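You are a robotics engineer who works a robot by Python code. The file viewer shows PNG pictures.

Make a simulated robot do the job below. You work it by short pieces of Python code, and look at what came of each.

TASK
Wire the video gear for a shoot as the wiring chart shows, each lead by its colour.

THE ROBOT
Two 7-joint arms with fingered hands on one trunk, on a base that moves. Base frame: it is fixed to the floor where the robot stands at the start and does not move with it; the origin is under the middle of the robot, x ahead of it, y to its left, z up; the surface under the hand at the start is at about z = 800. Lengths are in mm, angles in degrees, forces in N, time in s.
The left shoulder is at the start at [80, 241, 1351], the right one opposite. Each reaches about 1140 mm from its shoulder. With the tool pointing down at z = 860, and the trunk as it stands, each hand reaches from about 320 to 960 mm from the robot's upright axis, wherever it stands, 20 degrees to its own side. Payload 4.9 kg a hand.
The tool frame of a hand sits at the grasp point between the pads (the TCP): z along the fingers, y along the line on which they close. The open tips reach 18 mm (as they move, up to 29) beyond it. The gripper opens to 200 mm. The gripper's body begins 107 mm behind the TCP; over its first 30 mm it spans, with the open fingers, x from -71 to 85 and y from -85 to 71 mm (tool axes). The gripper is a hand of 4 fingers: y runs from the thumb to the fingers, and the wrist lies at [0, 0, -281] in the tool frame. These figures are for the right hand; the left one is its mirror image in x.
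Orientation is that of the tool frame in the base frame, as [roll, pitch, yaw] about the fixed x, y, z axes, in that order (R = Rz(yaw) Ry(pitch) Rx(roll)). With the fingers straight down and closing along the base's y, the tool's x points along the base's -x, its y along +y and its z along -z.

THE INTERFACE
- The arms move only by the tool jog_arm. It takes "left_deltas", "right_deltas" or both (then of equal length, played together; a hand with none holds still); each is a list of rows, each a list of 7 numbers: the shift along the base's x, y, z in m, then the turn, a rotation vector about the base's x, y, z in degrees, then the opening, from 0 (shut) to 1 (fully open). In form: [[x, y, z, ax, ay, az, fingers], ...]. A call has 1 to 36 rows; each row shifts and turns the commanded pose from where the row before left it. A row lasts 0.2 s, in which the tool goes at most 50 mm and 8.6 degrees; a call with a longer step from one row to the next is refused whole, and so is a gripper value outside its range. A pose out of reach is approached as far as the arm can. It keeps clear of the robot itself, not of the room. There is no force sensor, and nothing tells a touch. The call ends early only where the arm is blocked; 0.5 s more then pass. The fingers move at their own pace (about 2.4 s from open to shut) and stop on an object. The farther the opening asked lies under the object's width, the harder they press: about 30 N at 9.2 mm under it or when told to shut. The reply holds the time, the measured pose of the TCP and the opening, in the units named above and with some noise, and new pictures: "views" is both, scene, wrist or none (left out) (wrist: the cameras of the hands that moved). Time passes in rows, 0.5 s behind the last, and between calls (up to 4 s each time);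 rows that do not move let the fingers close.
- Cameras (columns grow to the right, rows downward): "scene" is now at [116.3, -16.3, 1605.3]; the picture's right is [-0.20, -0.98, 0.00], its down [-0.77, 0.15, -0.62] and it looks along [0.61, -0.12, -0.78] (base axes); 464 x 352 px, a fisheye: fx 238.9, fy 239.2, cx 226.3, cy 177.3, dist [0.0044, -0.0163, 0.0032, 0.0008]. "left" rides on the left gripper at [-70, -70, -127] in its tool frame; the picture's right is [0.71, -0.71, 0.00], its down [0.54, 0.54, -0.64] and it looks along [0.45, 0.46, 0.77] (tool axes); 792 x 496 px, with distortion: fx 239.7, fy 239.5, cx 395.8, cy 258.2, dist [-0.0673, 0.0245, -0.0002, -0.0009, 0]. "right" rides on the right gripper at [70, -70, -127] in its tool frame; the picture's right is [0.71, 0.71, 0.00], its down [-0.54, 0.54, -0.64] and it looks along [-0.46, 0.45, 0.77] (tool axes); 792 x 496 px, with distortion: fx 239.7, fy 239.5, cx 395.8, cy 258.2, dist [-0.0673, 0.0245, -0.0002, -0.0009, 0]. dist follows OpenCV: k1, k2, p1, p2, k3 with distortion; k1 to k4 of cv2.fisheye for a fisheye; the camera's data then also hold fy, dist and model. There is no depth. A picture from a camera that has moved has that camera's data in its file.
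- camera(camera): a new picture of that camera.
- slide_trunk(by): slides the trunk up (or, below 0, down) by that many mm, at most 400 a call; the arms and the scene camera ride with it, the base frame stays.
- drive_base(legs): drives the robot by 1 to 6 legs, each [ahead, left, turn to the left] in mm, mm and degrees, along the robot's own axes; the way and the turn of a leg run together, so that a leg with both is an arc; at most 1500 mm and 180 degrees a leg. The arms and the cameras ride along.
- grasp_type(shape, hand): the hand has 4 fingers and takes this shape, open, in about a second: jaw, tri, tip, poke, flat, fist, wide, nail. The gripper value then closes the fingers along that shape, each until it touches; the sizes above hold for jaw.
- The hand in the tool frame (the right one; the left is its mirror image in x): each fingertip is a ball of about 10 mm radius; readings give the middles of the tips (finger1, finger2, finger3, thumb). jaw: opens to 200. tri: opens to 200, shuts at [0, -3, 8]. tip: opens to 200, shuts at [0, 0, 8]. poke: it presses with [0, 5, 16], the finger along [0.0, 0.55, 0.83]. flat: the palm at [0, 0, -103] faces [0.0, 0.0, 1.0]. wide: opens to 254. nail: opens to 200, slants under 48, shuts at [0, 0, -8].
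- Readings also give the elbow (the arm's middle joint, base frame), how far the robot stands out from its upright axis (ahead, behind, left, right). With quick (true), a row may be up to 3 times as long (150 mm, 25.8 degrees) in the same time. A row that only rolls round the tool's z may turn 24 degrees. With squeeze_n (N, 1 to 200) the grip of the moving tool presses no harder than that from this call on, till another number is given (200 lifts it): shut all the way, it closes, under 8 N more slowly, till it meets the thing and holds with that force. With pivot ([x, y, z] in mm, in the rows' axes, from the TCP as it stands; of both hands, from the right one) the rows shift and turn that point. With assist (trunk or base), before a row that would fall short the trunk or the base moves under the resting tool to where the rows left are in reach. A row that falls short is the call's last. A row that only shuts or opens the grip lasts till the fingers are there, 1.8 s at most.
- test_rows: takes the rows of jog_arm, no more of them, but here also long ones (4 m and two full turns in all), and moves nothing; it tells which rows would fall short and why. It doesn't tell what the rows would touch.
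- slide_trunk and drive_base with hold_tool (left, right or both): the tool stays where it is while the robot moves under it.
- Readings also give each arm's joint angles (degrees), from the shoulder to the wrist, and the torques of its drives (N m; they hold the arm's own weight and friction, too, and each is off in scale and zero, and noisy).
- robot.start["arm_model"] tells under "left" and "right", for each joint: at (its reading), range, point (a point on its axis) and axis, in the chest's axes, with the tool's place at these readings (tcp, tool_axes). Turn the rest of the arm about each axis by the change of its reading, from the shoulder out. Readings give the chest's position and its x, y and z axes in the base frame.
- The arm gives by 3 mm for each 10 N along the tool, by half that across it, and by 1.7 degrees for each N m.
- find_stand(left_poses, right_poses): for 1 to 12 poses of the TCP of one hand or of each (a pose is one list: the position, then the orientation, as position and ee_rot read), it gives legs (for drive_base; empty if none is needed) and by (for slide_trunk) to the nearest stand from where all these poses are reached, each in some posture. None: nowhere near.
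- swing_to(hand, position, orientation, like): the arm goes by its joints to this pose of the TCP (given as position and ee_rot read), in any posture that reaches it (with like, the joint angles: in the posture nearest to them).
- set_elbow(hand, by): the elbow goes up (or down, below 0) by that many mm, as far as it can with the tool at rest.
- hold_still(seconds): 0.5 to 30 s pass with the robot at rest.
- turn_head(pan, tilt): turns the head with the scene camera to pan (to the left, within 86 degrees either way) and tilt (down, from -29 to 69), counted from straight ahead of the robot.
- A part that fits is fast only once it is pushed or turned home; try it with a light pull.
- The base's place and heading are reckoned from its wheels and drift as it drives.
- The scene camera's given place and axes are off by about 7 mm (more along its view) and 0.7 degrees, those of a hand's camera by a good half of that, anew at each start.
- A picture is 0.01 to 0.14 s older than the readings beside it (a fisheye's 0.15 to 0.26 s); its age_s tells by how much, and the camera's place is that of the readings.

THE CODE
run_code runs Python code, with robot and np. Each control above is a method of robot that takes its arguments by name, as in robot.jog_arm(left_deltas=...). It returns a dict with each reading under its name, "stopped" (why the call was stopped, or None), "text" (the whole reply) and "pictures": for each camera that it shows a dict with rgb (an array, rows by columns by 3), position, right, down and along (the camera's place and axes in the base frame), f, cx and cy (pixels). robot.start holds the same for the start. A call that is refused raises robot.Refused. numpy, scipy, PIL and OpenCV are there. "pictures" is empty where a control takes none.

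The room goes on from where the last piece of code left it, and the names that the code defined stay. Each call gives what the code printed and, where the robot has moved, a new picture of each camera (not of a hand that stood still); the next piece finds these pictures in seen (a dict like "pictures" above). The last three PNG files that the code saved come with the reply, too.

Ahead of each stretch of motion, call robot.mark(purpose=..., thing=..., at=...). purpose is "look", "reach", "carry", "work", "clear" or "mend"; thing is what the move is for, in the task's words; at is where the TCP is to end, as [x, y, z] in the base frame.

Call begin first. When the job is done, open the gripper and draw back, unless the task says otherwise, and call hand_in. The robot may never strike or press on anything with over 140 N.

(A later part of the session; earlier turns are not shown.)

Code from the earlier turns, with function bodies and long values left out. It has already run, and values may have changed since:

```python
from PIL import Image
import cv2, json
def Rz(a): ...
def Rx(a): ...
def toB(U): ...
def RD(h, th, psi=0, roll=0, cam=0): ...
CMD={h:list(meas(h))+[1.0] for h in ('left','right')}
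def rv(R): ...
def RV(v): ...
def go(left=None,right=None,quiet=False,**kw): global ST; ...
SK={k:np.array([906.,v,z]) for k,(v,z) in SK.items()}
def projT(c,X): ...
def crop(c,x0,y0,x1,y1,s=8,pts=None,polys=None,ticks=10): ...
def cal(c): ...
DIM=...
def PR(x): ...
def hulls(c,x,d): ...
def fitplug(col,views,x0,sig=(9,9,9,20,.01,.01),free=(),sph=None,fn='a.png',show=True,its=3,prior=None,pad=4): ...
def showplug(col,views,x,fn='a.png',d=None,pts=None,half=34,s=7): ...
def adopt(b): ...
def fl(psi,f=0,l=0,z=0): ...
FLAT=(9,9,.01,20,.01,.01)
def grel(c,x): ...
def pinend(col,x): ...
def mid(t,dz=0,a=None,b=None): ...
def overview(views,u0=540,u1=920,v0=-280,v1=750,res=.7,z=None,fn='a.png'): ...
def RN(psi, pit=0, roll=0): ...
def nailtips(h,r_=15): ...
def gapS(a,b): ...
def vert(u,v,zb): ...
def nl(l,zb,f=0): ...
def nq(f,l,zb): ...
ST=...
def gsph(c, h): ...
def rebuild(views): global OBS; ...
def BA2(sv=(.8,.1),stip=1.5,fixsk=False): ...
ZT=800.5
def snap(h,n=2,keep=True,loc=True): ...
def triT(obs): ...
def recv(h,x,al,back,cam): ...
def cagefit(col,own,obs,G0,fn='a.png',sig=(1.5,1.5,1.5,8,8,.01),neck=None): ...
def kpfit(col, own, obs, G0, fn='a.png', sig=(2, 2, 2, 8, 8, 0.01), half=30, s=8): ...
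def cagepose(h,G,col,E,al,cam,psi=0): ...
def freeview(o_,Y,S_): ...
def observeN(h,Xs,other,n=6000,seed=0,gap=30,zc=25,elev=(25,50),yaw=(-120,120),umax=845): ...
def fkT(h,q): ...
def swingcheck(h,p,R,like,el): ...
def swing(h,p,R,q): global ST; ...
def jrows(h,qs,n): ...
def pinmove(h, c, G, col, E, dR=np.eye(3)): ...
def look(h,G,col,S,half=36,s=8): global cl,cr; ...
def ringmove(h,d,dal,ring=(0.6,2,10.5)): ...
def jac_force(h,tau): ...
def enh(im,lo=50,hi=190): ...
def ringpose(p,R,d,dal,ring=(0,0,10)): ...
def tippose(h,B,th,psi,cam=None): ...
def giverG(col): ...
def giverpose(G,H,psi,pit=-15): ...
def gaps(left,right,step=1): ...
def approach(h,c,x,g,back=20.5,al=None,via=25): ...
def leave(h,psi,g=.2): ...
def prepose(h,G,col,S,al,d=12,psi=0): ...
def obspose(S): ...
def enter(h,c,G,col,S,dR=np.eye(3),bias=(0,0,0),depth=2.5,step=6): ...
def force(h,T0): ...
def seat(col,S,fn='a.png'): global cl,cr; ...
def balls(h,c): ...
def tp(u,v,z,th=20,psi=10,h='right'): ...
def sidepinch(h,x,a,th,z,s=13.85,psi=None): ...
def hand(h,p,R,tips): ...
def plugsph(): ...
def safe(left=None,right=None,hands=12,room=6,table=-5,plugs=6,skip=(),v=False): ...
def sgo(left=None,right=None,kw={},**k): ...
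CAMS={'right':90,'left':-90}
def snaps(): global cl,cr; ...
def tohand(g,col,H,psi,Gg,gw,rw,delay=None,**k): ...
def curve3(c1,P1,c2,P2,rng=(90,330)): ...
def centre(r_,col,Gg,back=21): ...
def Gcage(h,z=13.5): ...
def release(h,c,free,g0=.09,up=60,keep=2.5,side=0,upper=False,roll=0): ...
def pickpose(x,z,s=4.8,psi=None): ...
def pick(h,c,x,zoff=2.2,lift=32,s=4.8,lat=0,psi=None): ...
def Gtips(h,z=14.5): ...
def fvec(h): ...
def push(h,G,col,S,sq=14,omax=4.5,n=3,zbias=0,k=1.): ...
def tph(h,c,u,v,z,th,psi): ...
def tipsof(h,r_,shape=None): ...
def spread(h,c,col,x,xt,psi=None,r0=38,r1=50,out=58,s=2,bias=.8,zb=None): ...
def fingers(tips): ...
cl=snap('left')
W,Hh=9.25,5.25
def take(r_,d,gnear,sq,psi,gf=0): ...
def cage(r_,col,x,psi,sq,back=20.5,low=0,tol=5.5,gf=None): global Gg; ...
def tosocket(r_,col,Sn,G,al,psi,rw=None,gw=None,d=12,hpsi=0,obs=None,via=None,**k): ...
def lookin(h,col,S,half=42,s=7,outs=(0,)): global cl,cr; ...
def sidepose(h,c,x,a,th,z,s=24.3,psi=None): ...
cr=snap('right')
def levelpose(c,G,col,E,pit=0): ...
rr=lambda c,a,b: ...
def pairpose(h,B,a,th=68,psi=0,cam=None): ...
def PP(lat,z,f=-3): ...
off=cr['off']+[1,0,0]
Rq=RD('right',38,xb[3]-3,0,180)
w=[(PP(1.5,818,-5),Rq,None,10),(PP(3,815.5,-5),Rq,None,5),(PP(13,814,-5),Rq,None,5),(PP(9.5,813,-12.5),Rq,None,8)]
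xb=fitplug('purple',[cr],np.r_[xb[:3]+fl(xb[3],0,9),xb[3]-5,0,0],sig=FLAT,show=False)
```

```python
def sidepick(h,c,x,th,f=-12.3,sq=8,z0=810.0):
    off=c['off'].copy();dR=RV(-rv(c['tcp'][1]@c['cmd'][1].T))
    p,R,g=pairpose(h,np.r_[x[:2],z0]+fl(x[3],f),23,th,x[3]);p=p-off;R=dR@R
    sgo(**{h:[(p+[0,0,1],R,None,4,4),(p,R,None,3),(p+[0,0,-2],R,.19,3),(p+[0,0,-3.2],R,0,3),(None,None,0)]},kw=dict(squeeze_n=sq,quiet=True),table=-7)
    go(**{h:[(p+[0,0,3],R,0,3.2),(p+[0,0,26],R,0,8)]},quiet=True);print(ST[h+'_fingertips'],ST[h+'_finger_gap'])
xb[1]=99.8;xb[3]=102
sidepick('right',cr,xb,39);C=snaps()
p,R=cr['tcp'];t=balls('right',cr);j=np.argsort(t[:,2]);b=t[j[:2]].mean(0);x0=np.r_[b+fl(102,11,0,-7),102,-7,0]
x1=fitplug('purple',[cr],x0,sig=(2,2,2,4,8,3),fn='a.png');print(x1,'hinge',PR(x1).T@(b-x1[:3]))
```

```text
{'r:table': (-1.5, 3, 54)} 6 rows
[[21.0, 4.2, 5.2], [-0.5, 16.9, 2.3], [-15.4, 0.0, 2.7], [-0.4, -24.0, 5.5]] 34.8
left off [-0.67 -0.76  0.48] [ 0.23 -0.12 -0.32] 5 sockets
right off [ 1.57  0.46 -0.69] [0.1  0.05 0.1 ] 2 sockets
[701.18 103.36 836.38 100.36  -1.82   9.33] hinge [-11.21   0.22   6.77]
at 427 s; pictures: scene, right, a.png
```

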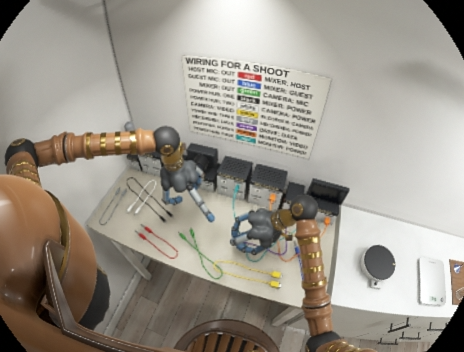

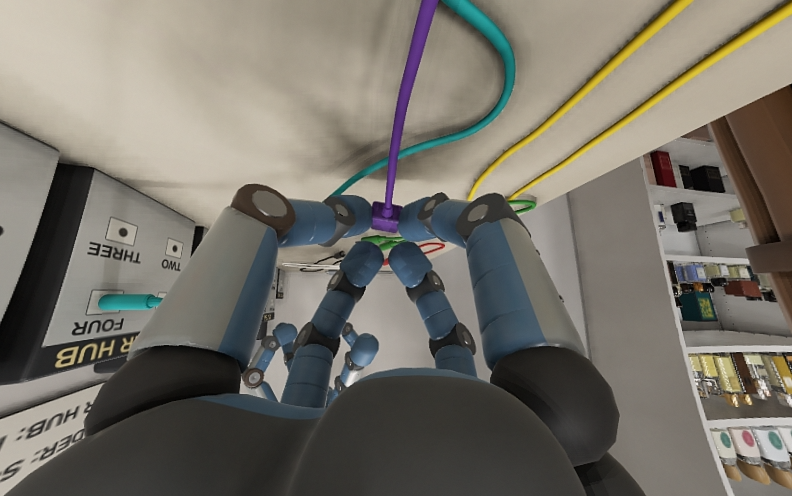

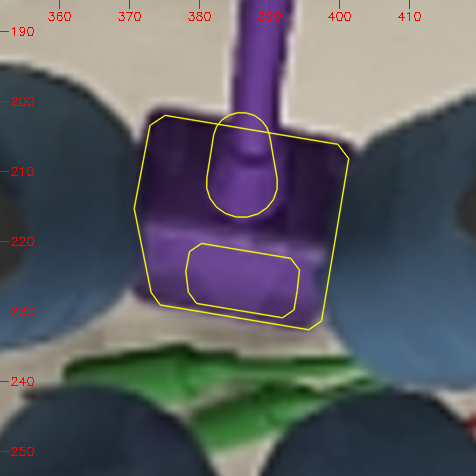

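```python
Gc=grel(cr,x1);Sx=SK['rDATA'];pe,Re_=levelpose(cr,Gc,'purple',Sx-[9,0,0]);p=CMD['right'][0]
print(np.degrees(np.arcsin(-Re_[2,2])))
wr=[((745,95,868),Rz(65)@Re_,None,22),((805,72,868),Rz(22)@Re_,None,22),(pe+[-42,22,4],Rz(4)@Re_,None,18),(pe+[-32,0,1],Re_,None,12),(pe,Re_,None,9)]
pL,RL=obspose(Sx);wl=[(None,None,None)]*9+[(pL+[3,30,10],Rz(3)@RL,None,22),(pL,RL,None,15)]
robot.mark(purpose='carry',thing='purple lead to RECORDER DATA',at=toB(pe).tolist())
sgo(left=wl,right=wr,kw=dict(quiet=True),plugs=2);x=look('right',Gc,'purple',Sx,half=40,s=7);T0=np.array(ST['right_joint torques'])
```

```text
48.28110558034032
{'r:rec': (8.4, 20, 41), 'r:plugs': (0.2, 19, 41), 'b:hands': (21.2, 13, 37, 76)} 21 rows
Traceback (most recent call last):
  File "code238", line 6, in <module>
    sgo(left=wl,right=wr,kw=dict(quiet=True),plugs=2);x=look('right',Gc,'purple',Sx,half=40,s=7);T0=np.array(ST['right_joint torques'])
    ~~~^^^^^^^^^^^^^^^^^^^^^^^^^^^^^^^^^^^^^^^^^^^^^^
  File "code151", line 35, in sgo
    safe(left,right,**k);return go(left=left,right=right,**kw)
    ~~~~^^^^^^^^^^^^^^^^
  File "code151", line 33, in safe
    if bad: raise RuntimeError(str(bad))
            ^^^^^^^^^^^^^^^^^^^^^^^^^^^^
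RuntimeError: {('r', 'plugs'): (0.2, 19, 41)}
at 427 s; pictures: scene
```

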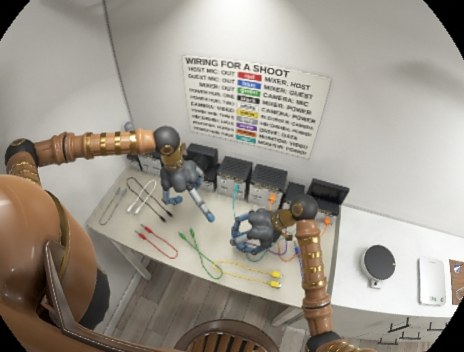

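```python
ST=robot.hold_still(seconds=0.5);print(ST['right_fingertips'],ST['right_finger_gap']);cr=snap('right')
x1=fitplug('purple',[cr],x1,sig=(2,2,2,4,8,5),fn='a.png');t=balls('right',cr);j=np.argsort(t[:,2]);print(x1,(t-x1[:3])@PR(x1))
```

```text
[[21.0, 4.2, 5.2], [-0.5, 16.9, 2.3], [-15.4, 0.0, 2.7], [-0.4, -24.0, 5.5]] 34.8
right off [ 1.42  1.06 -0.5 ] [0.11 0.07 0.06] 2 sockets
[701.1  103.86 836.55 100.09  -1.67   9.96] [[-10.05  17.94   5.48]
 [  6.53  15.52  24.22]
 [  6.61  -6.86  26.84]
 [-12.09 -17.3    8.13]]
at 428 s; pictures: scene, a.png
```

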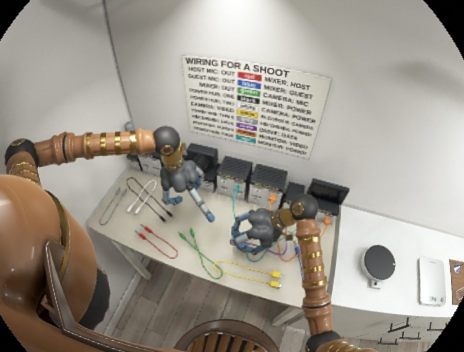

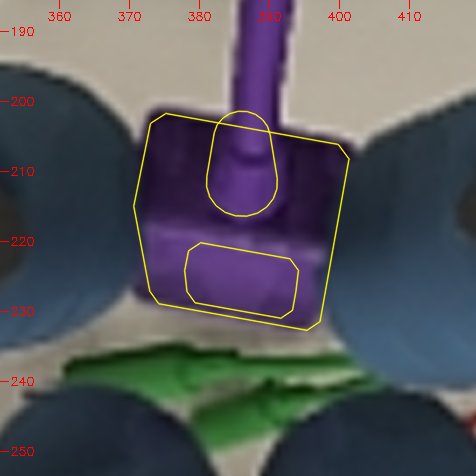

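```python
go(right=[(None,None,0),(None,None,0)],squeeze_n=11.5,quiet=True);print(ST['right_fingertips'],ST['right_finger_gap']);cr=snap('right')
x1=fitplug('purple',[cr],x1+[0,2,2,0,-3,0],sig=(2,2,2,4,8,5),fn='a.png');t=balls('right',cr);print(x1,(t-x1[:3])@PR(x1))
```

```text
[[18.6, 5.8, 4.0], [0.3, 12.5, 0.9], [-11.1, -0.9, 1.3], [-0.9, -22.4, 6.0]] 31.0
right off [ 1.52  0.98 -0.53] [0.11 0.07 0.11] 2 sockets
[701.71 104.64 838.3   90.78  -1.23  13.49] [[-11.93  16.94   5.68]
 [  0.91  14.59  20.48]
 [  3.64  -2.55  23.34]
 [ -8.44 -17.14   8.18]]
at 428 s; pictures: scene, right, a.png
```

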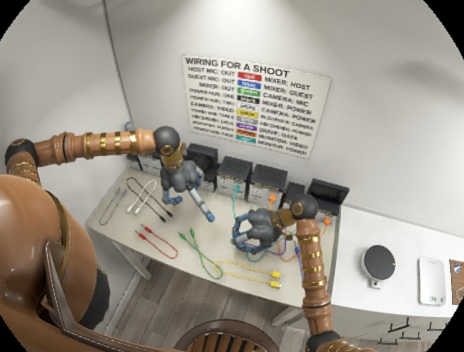

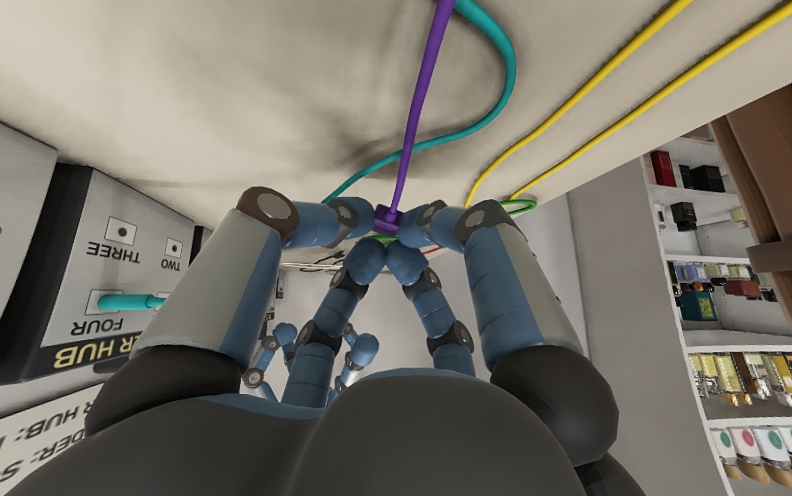

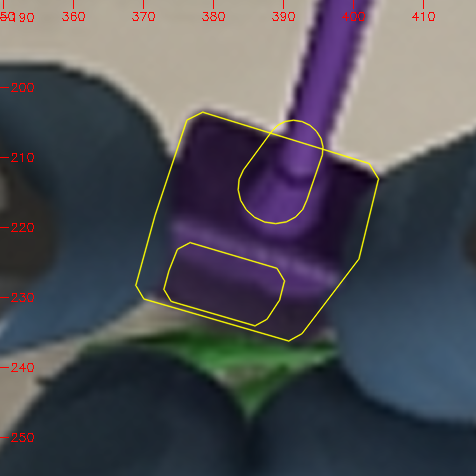

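```python
Gc=grel(cr,x1);E=np.array([818,72,ZT+5.25+3])+fl(4,21.75)
R=Rz(4)@Rx(5)@Gc[1].T;ps=E-R@(Gc[0]+Gc[1][:,0]*21.75)-cr['off']
wr=[((750,98,862),Rz(62)@R,None,24),(ps+[-14,6,26],Rz(14)@R,None,22),(ps+[0,0,8],R,None,12),(ps,R,None,4)]
robot.mark(purpose='mend',thing='purple plug, laid down for a straighter grip',at=toB(ps).tolist())
sgo(right=wr,kw=dict(quiet=True))
CAMS['right']=90
ph,Rh,gh=pairpose('right',(800,71,838),23,41,4)
wr=[(ps+[1,0,2],R,.19,4),(ps+[0,0,9],R,.22,8),(ph+[-2,0,4],RD('right',41,6,0,165),gh,16),(ph+[0,0,4],RD('right',41,4,0,100),gh,16),(ph+[0,0,-6],Rh,gh,10)]
sgo(right=wr,kw=dict(quiet=True,squeeze_n=200));C=snaps()
xb=fitplug('purple',[cr],[816,72,ZT+5.25,4,0,0],sig=FLAT,fn='a.png');print(xb)
overview([cr],u0=720,u1=900,v0=-40,v1=180,res=.3,z=803,fn='b.png');
```

```text
{'r:table': (2.9, 13, 5)} 14 rows
{'r:table': (-3.8, 0, 0), 'r:plugs': (20.7, 1, 45)} 14 rows
left off [-0.86 -0.67  0.66] [ 0.21 -0.12 -0.32] 5 sockets
right off [ 1.92  1.04 -0.1 ] [-0.25  0.11  0.08] 2 sockets
[ 781.27   79.12  805.75 -155.88    0.      0.  ]
at 435 s; pictures: scene, right, a.png, b.png
```

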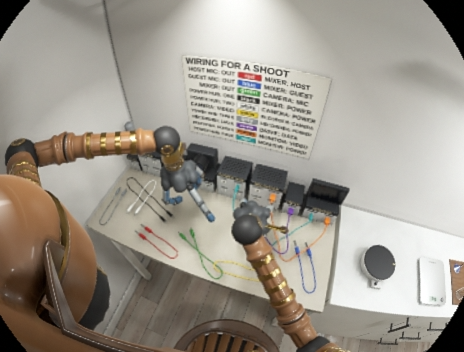

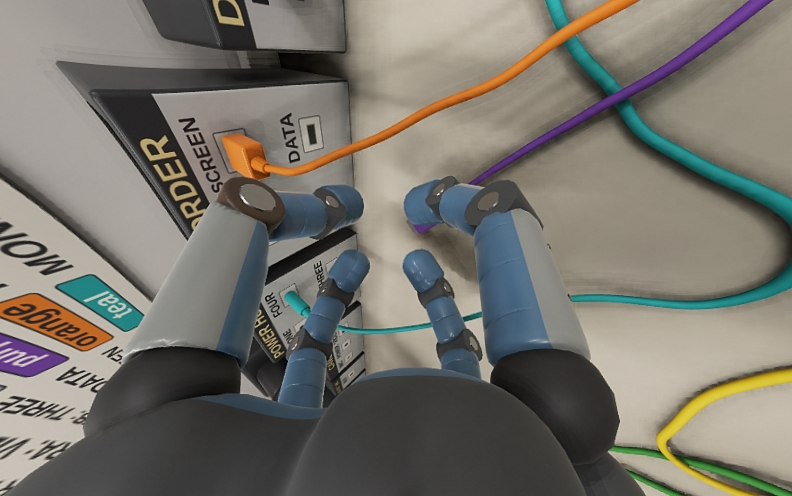

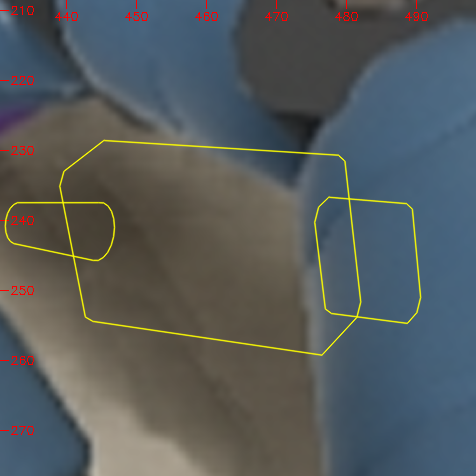

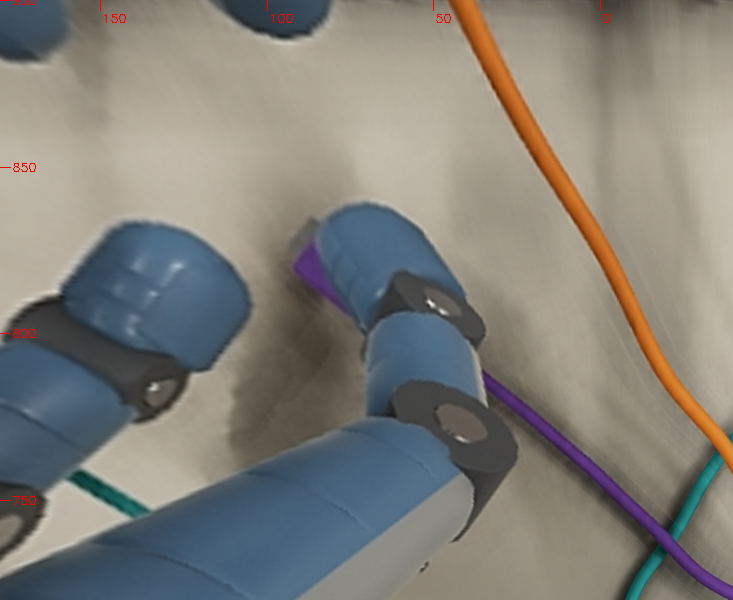

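```python
ph,Rh,gh=pairpose('right',np.array([815,71,826])+fl(50,-26),23,41,50)
robot.mark(purpose='reach',thing='purple plug, by its flat sides',at=toB(ph).tolist())
sgo(right=[(ph+[0,0,3],Rh,gh,10),(ph,Rh,gh,10)],kw=dict(quiet=True));C=snaps()
xb=fitplug('purple',[cr],[815,71,ZT+5.25,50,0,0],sig=FLAT,show=False);print(xb);showplug('purple',[cr,cl],xb,half=40);
```

```text
{'r:table': (14.4, 6, 0), 'r:plugs': (10.2, 6, 64)} 7 rows
left off [-0.9  -0.52  0.61] [ 0.19 -0.13 -0.32] 5 sockets
right off [ 0.87  0.68 -2.03] [-0.02 -0.24  0.12] 4 sockets
[813.9   69.97 805.75  51.93  -0.     0.  ]
at 437 s; pictures: scene, right, a.png
```

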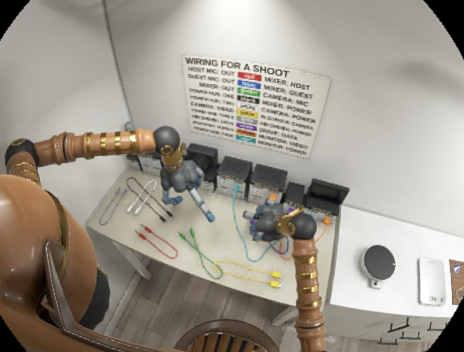

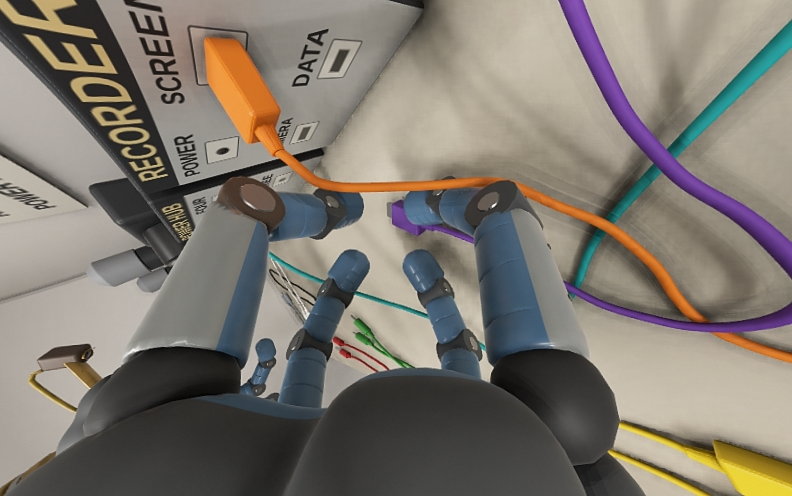

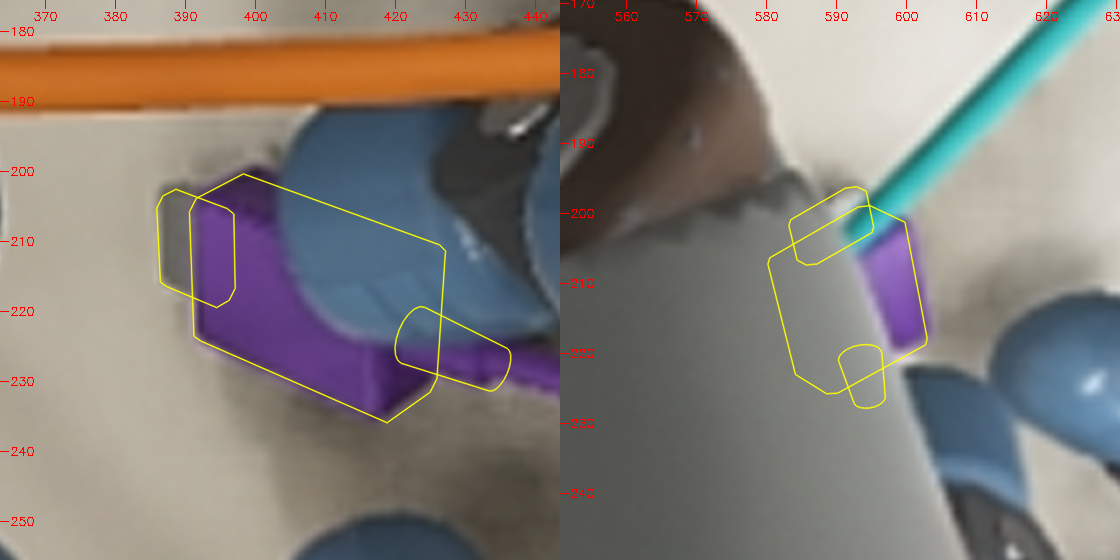

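```python
def sidepick(h,c,x,th=41,f=-12.0,sq=8,z0=810.0,zoff=-1,**k):
    off=c['off'].copy();off[2]=zoff;dR=RV(-rv(c['tcp'][1]@c['cmd'][1].T))
    p,R,g=pairpose(h,np.r_[x[:2],z0]+fl(x[3],f),23,th,x[3]);p=p-off;R=dR@R
    sgo(**{h:[(p+fl(x[3],-3,0,6),R,g,12,5),(p,R,g,3.5),(p+[0,0,-1.8],R,.19,3),(p+[0,0,-2.8],R,0,3),(None,None,0)]},kw=dict(squeeze_n=sq,quiet=True),table=-7,**k)
    go(**{h:[(p+[0,0,3],R,0,3.2),(p+[0,0,24],R,0,8)]},quiet=True);print(ST[h+'_fingertips'],ST[h+'_finger_gap'])
sidepick('right',cr,xb,plugs=2);C=snaps()
t=balls('right',cr);j=np.argsort(t[:,2]);b=t[j[:2]].mean(0);x0=np.r_[b+fl(52,11,0,-7),52,-4,0]
Image.fromarray(np.hstack([crop(cal(c),*(projT(cal(c),x0[:3])[0].astype(int)+[[-35,-35],[35,35]]).ravel(),8,polys=hulls(cal(c),x0,DIM['usb'])) for c in (cr,cl)])).save('a.png')
```

```text
{'r:table': (-0.8, 4, 0), 'r:plugs': (5.0, 3, 66)} 7 rows
[[23.3, -0.9, 8.6], [-0.5, 22.5, 8.9], [-10.0, 5.6, 13.2], [-0.1, -6.0, 11.8]] 0.1
left off [-0.78 -0.67  0.54] [ 0.2  -0.13 -0.32] 5 sockets
right off [ 0.61  1.25 -2.74] [ 0.04  0.16 -0.04] 4 sockets
at 440 s; pictures: scene, right, a.png
```

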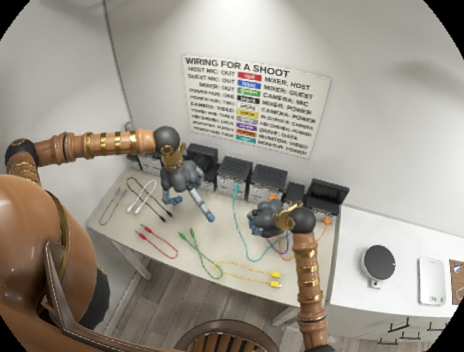

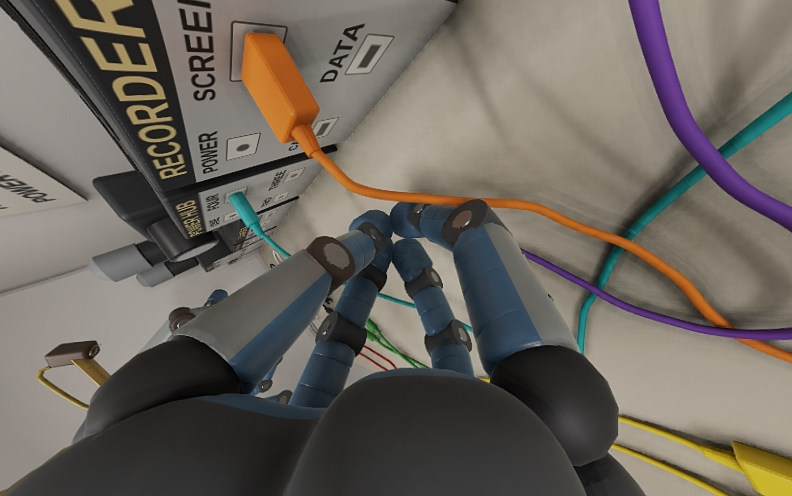

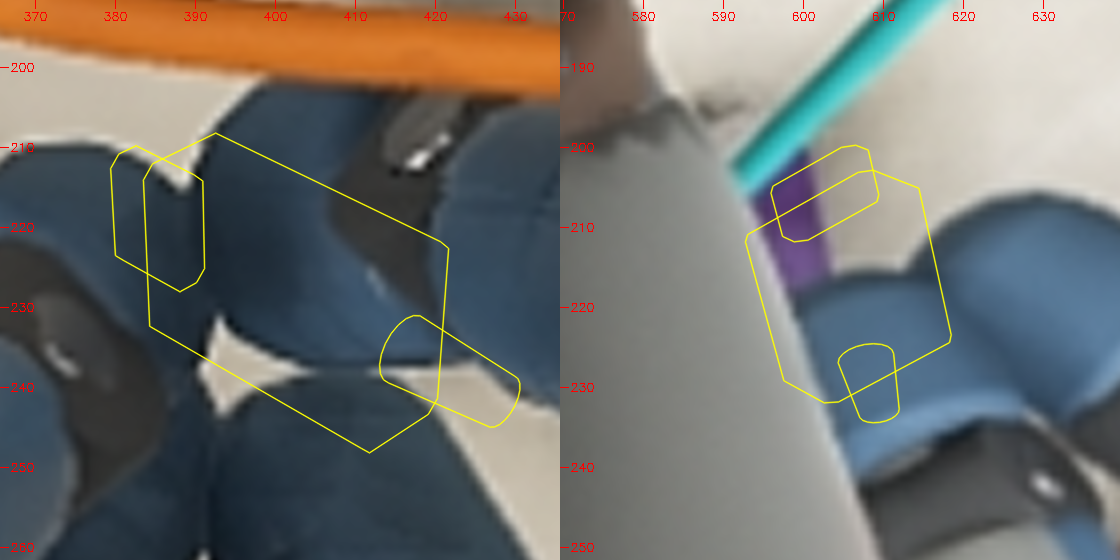

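```python
def sidehover(h,c,x,th=41,f=-12.5,z=813.5,pre=(),**k):
    p,R,g=pairpose(h,np.r_[x[:2],z]+fl(x[3],f),23,th,x[3]);p=p-c['off'];R=RV(-rv(c['tcp'][1]@c['cmd'][1].T))@R
    sgo(**{h:list(pre)+[(p+fl(x[3],-2,0,9),R,g,12,5),(p,R,g,4.5)]},kw=dict(squeeze_n=200,quiet=True),**k)
    C=snaps();c=C[h];t=balls(h,c);j=np.argsort(t[:,2]);return c,t[j[:2]].mean(0)
def sideclose(h,x,b,f=-12,sq=8,z0=810.2):
    p,R,g=CMD[h];p=p+np.r_[x[:2],z0]+fl(x[3],f)-b
    go(**{h:[(p,R,g,3.5),(p+[0,0,-1.8],R,.19,3),(p+[0,0,-2.6],R,0,3),(None,None,0)]},squeeze_n=sq,quiet=True);print(ST[h+'_fingertips'],ST[h+'_finger_gap'])
    go(**{h:[(p+[0,0,3],R,0,3.2),(p+[0,0,24],R,0,8)]},quiet=True);print(ST[h+'_fingertips'],ST[h+'_finger_gap'])
robot.mark(purpose='mend',thing='purple plug, by its flat sides',at=toB(CMD['right'][0]-[0,0,24]).tolist())
c,b=sidehover('right',cr,xb,pre=[(CMD['right'][0]+[0,0,3],None,.225),(None,None,None)],plugs=2)
xb=fitplug('purple',[cr],xb,sig=FLAT,show=False);print(xb,(balls('right',cr)-np.r_[xb[:2],0])@Rz(xb[3]));showplug('purple',[cr,cl],xb,half=40);
```

```text
{'r:table': (4.6, 6, 18), 'r:plugs': (5.8, 6, 66)} 7 rows
left off [-0.76 -0.66  0.53] [ 0.21 -0.12 -0.32] 5 sockets
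right off [ 2.03  0.56 -0.74] [ 0.11  0.13 -0.19] 4 sockets
[815.09  70.96 805.75  53.85  -0.     0.  ] [[-14.46 -23.4  816.31]
 [-12.43  22.23 815.46]
 [ 21.79  21.26 845.7 ]
 [ 20.48 -23.97 845.3 ]]
at 442 s; pictures: scene, right, a.png
```

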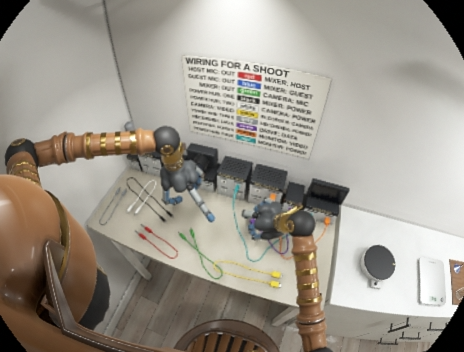

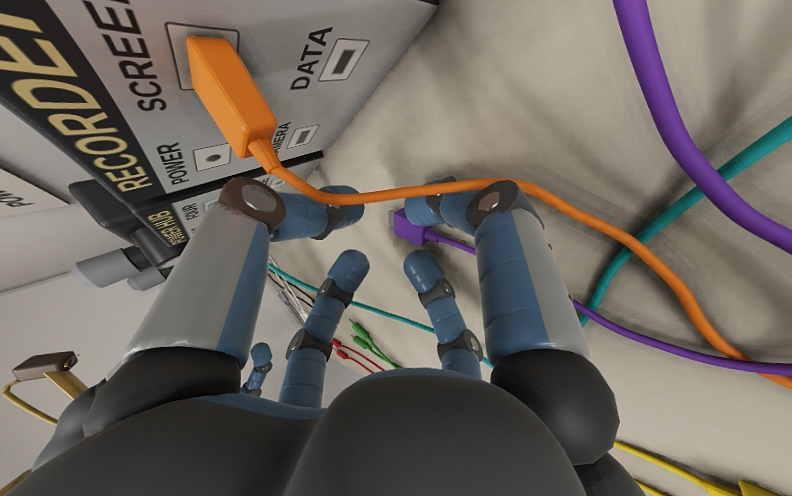

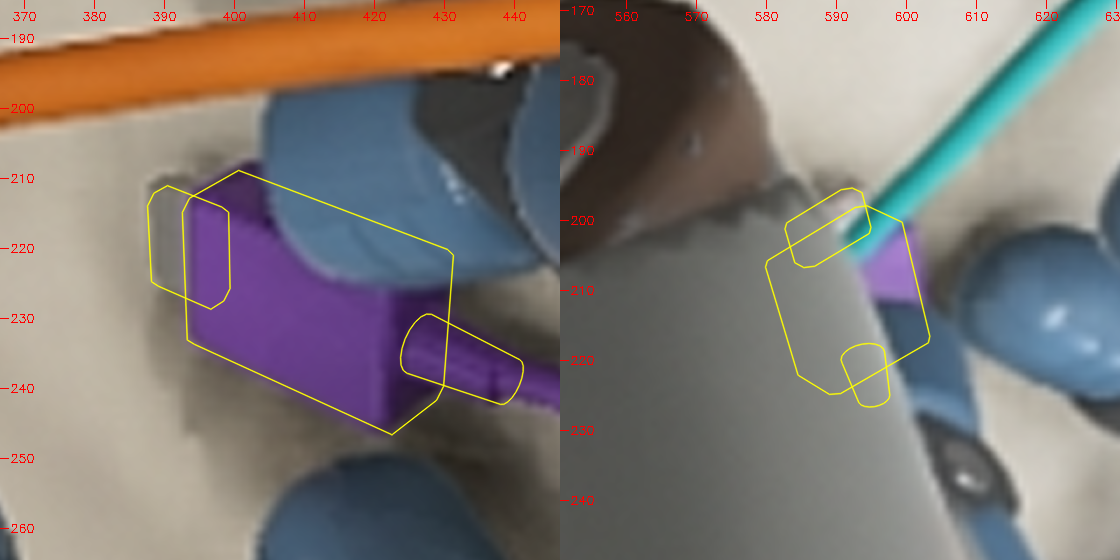

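```python
def sideclose(h,psi,f=0,l=-1.5,dz=0,sq=8):
    p,R,g=CMD[h];p=p+fl(psi,f,l,dz)
    go(**{h:[(p+[0,0,-3],R,g,4.5),(p+[0,0,-4.8],R,.19,3),(p+[0,0,-5.6],R,0,3),(None,None,0)]},squeeze_n=sq,quiet=True);t=np.array(ST[h+'_fingertips']);print(t.tolist(),ST[h+'_finger_gap'])
    assert ST[h+'_finger_gap']>15
    go(**{h:[(p,R,0,3),(p+[0,0,18],R,0,7)]},quiet=True);print(ST[h+'_fingertips'],ST[h+'_finger_gap'])
sideclose('right',53,f=2.5);C=snaps()
t=balls('right',cr);j=np.argsort(t[:,2]);b=t[j[:2]].mean(0);x0=np.r_[b+fl(53,10,0,-7),53,-4,0]
Image.fromarray(np.hstack([crop(cal(c),*(projT(cal(c),x0[:3])[0].astype(int)+[[-35,-35],[35,35]]).ravel(),8,polys=hulls(cal(c),x0,DIM['usb'])) for c in (cr,cl)])).save('a.png')
```

```text
[[21.7, -2.0, 5.4], [-1.7, 21.3, 6.0], [-8.3, 8.3, 12.0], [0.3, -2.7, 9.9]] 2.5
Traceback (most recent call last):
  File "code245", line 6, in <module>
    sideclose('right',53,f=2.5);C=snaps()
    ~~~~~~~~~^^^^^^^^^^^^^^^^^^
  File "code245", line 4, in sideclose
    assert ST[h+'_finger_gap']>15
           ^^^^^^^^^^^^^^^^^^^^^^
AssertionError
at 446 s; pictures: scene, right
```

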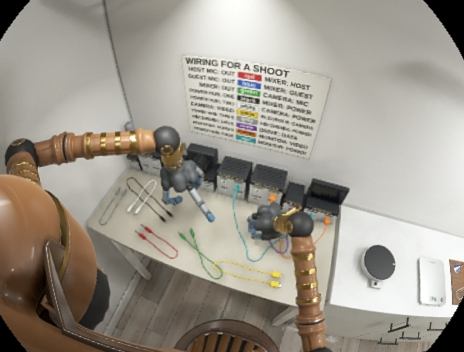

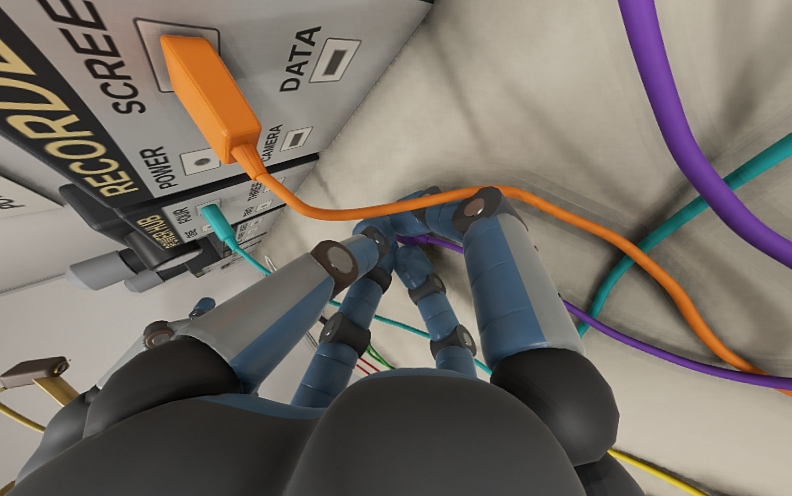

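```python
p,R,g=CMD['right']
go(right=[(p+[0,0,5.6],R,0,3),(p+[0,0,24],R,0,7)],quiet=True);print(ST['right_fingertips'],ST['right_finger_gap']);C=snaps()
t=balls('right',cr);j=np.argsort(t[:,2]);b=t[:2].mean(0);x0=np.r_[b+fl(53,10,0,-7),53,-4,0]
Image.fromarray(np.hstack([crop(cal(c),*(projT(cal(c),x0[:3])[0].astype(int)+[[-35,-35],[35,35]]).ravel(),8,polys=hulls(cal(c),x0,DIM['usb'])) for c in (cr,cl)])).save('a.png')
```

```text
[[21.7, -2.0, 5.4], [-1.4, 22.4, 5.9], [-8.3, 8.3, 12.0], [0.3, -2.7, 9.9]] 2.5
left off [-0.76 -0.66  0.53] [ 0.2  -0.13 -0.32] 5 sockets
right off [-0.22  1.46 -2.15] [ 0.24  0.12 -0.21] 4 sockets
at 447 s; pictures: scene, right, a.png
```

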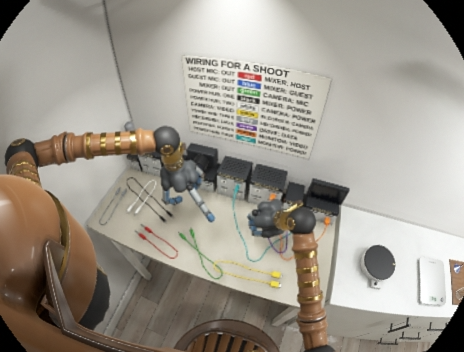

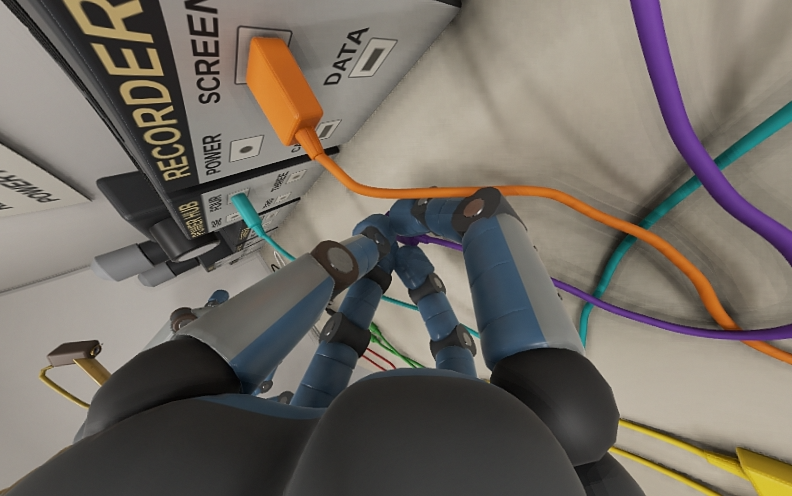

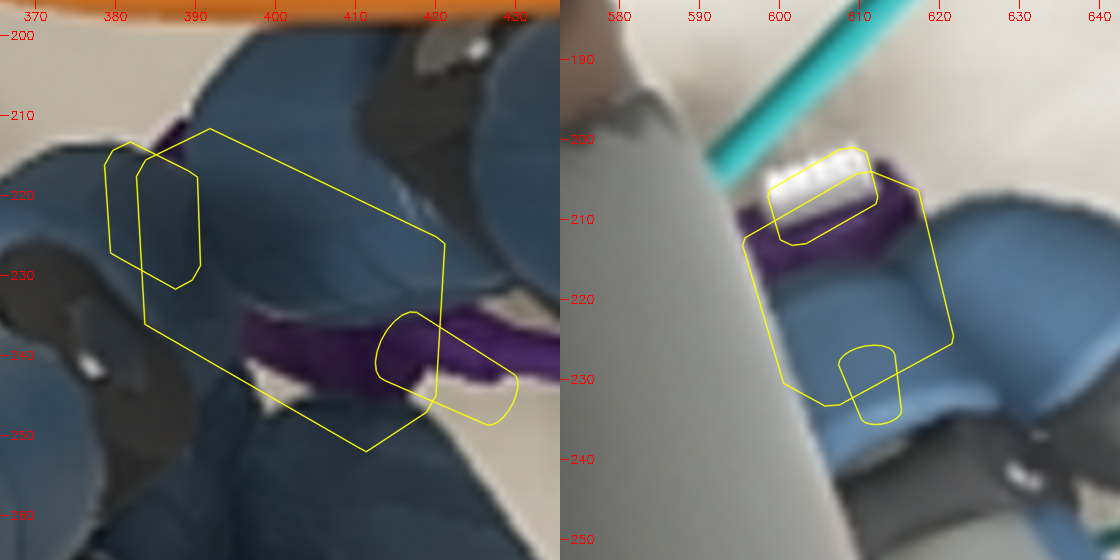

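```python
go(right=[(None,None,0),(None,None,0)],squeeze_n=13,quiet=True);print(ST['right_fingertips'],ST['right_finger_gap']);C=snaps()
Image.fromarray(np.hstack([crop(cal(c),*(projT(cal(c),x0[:3])[0].astype(int)+[[-35,-35],[35,35]]).ravel(),8) for c in (cr,cl)])).save('a.png')
```

```text
[[17.5, -4.0, 3.2], [0.1, 21.7, 6.2], [-7.3, 9.1, 10.5], [0.3, -2.2, 8.4]] 0.6
left off [-0.78 -0.7   0.55] [ 0.21 -0.13 -0.32] 5 sockets
right off [-0.36  1.48 -2.38] [ 0.19  0.13 -0.18] 4 sockets
at 448 s; pictures: scene, a.png
```

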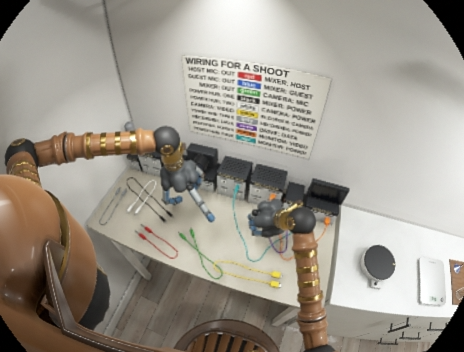

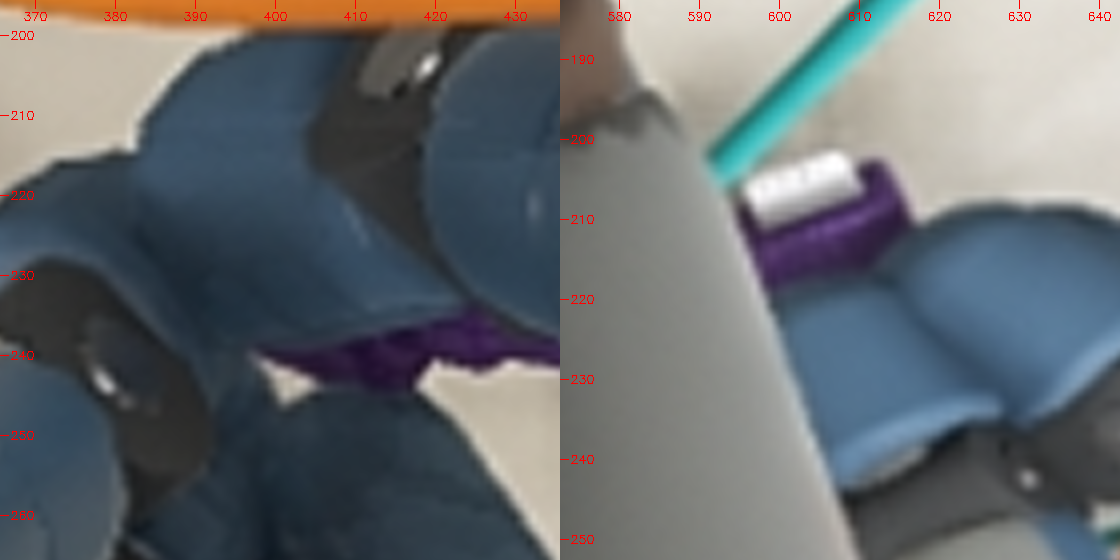

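```python
Image.fromarray(np.hstack([enh(crop(cal(cr),385,215,445,265,10),10,120),enh(crop(cal(cl),580,185,640,235,10),20,255)])).save('b.png')
x1,G1=kpfit('purple',cr,[(cl,8,(602.7,205),.7),(cl,(0,-W,-Hh),(612.8,202.5),.8),(cl,(0,-W,Hh),(616,209.5),1.2),(cr,-38.5,(426.5,238),1.2),(cr,(-27.5,W,Hh),(411,245),1.5),(cr,(-27.5,W,-Hh),(418.5,243),1.5)],grel(cr,x0),sig=(3,3,3,10,8,5),half=35,s=8)
print((balls('right',cr)-x1[:3])@PR(x1))
```

```text
res [ 0.26  0.15 -0.61  0.05  0.5  -0.75 -0.12 -0.01  0.02  0.93  0.35 -0.56] plug [818.81  74.37 833.62  62.22  -1.01  -8.33] 
 in hand: centre [ 7.08  6.21 18.04] axis [-64.35 -38.73  66.03] pin end [-6.91 -2.21 32.4 ] | pin at [828.95  93.61 833.23]
[[-12.55 -14.01   8.91]
 [ -9.32  16.96   7.35]
 [  3.16  10.05  12.69]
 [  1.26  -3.53  13.99]]
at 448 s; pictures: b.png, a.png
```

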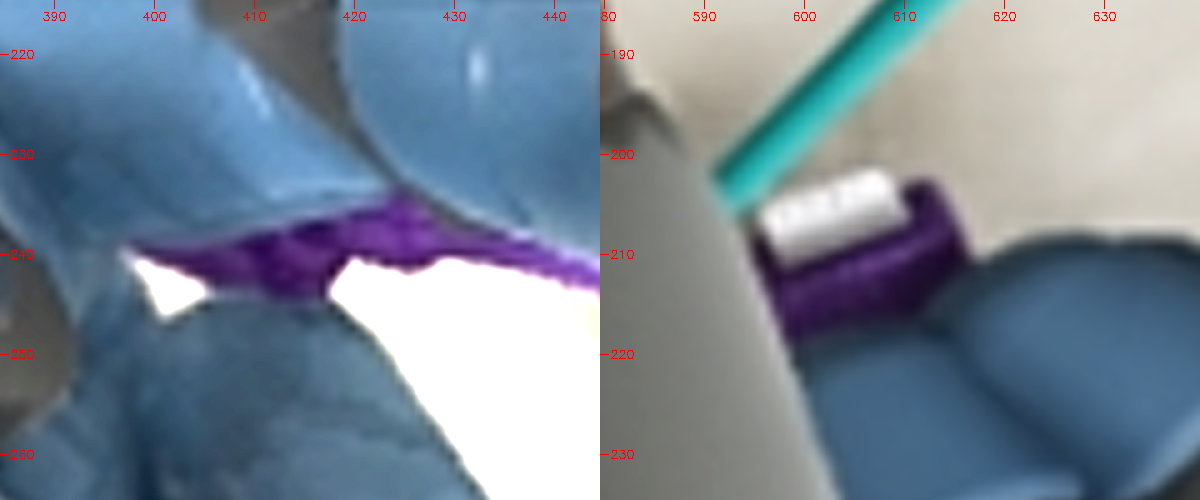

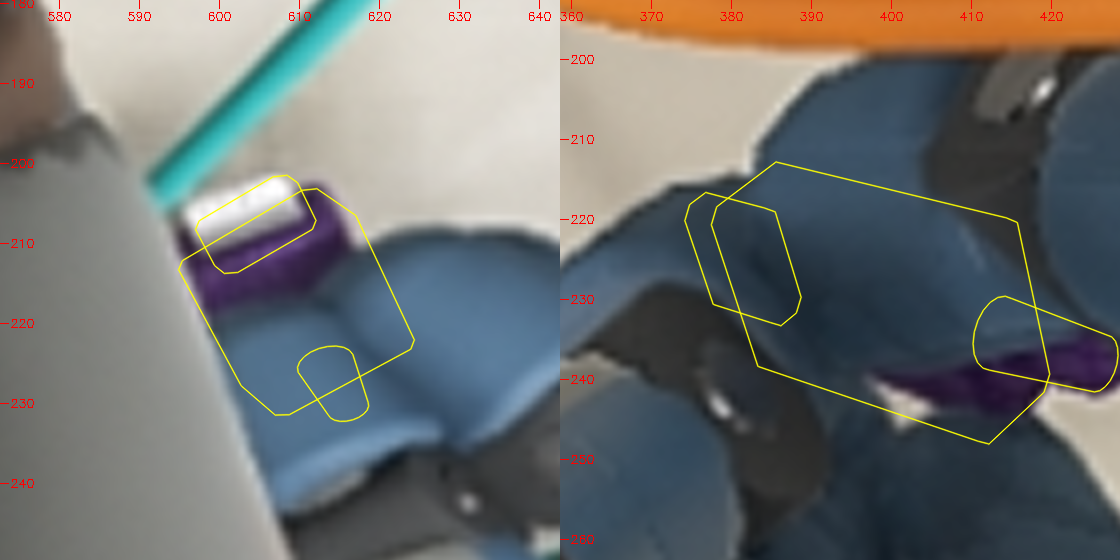

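```python
Gc=G1;R=Rz(66)@Rx(-4)@Gc[1].T;ps=np.array([772,188,ZT+5.25+2.5])-R@Gc[0]-cr['off']-[0,0,1]
wr=[(CMD['right'][0]+[-28,22,8],None,None,18),(ps+[-4,-30,22],R,None,24),(ps+[0,0,7],R,None,16),(ps,R,None,3.5)]
wl=[((770,370,1000),RN(-100),.2,30),((745,400,1030),RN(-30),.16,30),((745,400,1020),RN(0),.16,30)]
robot.mark(purpose='mend',thing='purple plug, laid down for the other hand',at=toB(ps).tolist())
sgo(left=wl,right=wr,kw=dict(quiet=True),plugs=2)
wr=[(ps+[0,0,1.5],R,.17,4),(ps+fl(56,-3,0,8),R,.24,8),(ps+fl(56,-22,0,45),R,.3,22),((712,60,930),RD('right',52,40,0,90),.4,32),((690,-10,960),RD('right',60,30,0,90),.4,30)]
pk,Rk=pickpose(np.array([770,186,805,66]),850)
wl=[(None,None,None)]*3+[((750,340,1000),RN(50),.16,30),((772,220,930),RN(66),.16,34),(pk,Rk,.16,24)]
robot.mark(purpose='reach',thing='purple plug',at=toB(pk).tolist())
sgo(left=wl,right=wr,kw=dict(quiet=True,squeeze_n=200));C=snaps()
overview([cl],u0=660,u1=900,v0=20,v1=340,res=.3,fn='a.png');
```

```text
{'r:table': (4.1, 10, 23), 'r:plugs': (21.2, 0, 66)} 16 rows
{'l:plugs': (12.3, 18, 30), 'r:table': (-0.8, 0, 0)} 19 rows
left off [ 3.39 -0.2   1.56] [ 0.02  0.31 -0.23] 3 sockets
right off [ 0.03 -0.07  0.15] [-0.22  0.11  0.18] 5 sockets
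at 457 s; pictures: scene, right, left, a.png
```

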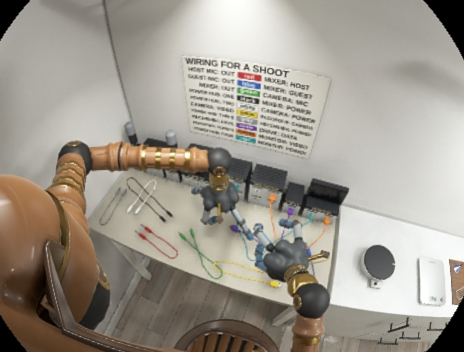

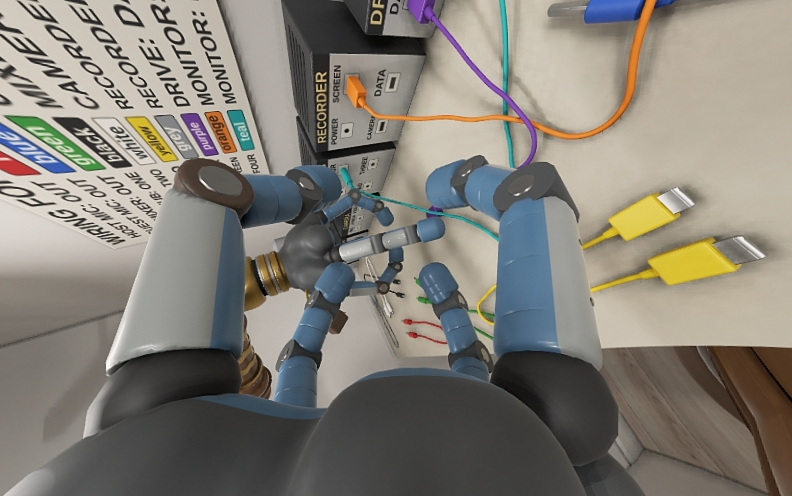

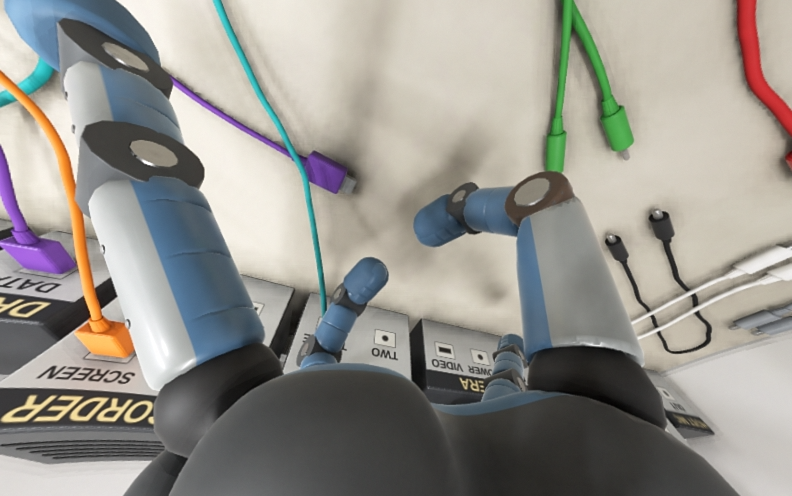

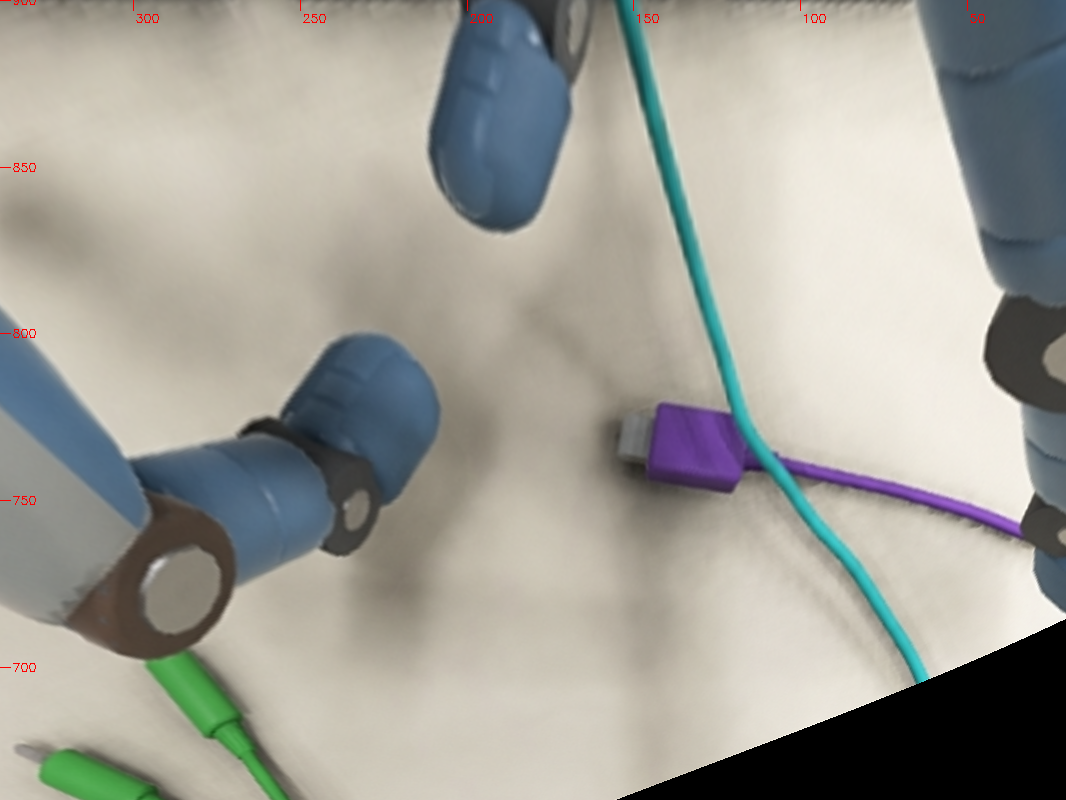

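```python
xb=fitplug('purple',[cl],[766,131,ZT+5.25,82,0,0],sig=FLAT,show=False);print(xb)
Image.fromarray(np.hstack([crop(cal(cr),340,150,520,290,4,ticks=20),crop(cal(cl),230,60,370,200,4,ticks=20)])).save('a.png')
Y=curve3(cl,[(320,290),(315,240),(309,200),(303,170),(287,140),(268,100),(250,62),(230,25)],cr,[(350,182),(360,192),(380,197),(410,205),(440,211),(465,218),(485,229),(499,239)],rng=(80,260));print(Y.round(1))
```

```text
[765.23 131.33 805.75  79.36   0.     0.  ]
[[825.6 151.8 862.9   0.3]
 [799.4 139.  842.    0.1]
 [779.4 127.5 825.7   0.3]
 [764.8 117.9 813.8   0.3]
 [749.6 104.3 810.2   0.1]
 [731.3  89.1 805.1   0. ]
 [715.6  77.3 802.5   0.3]
 [702.9  68.  803.2   0.1]]
at 457 s; pictures: a.png
```

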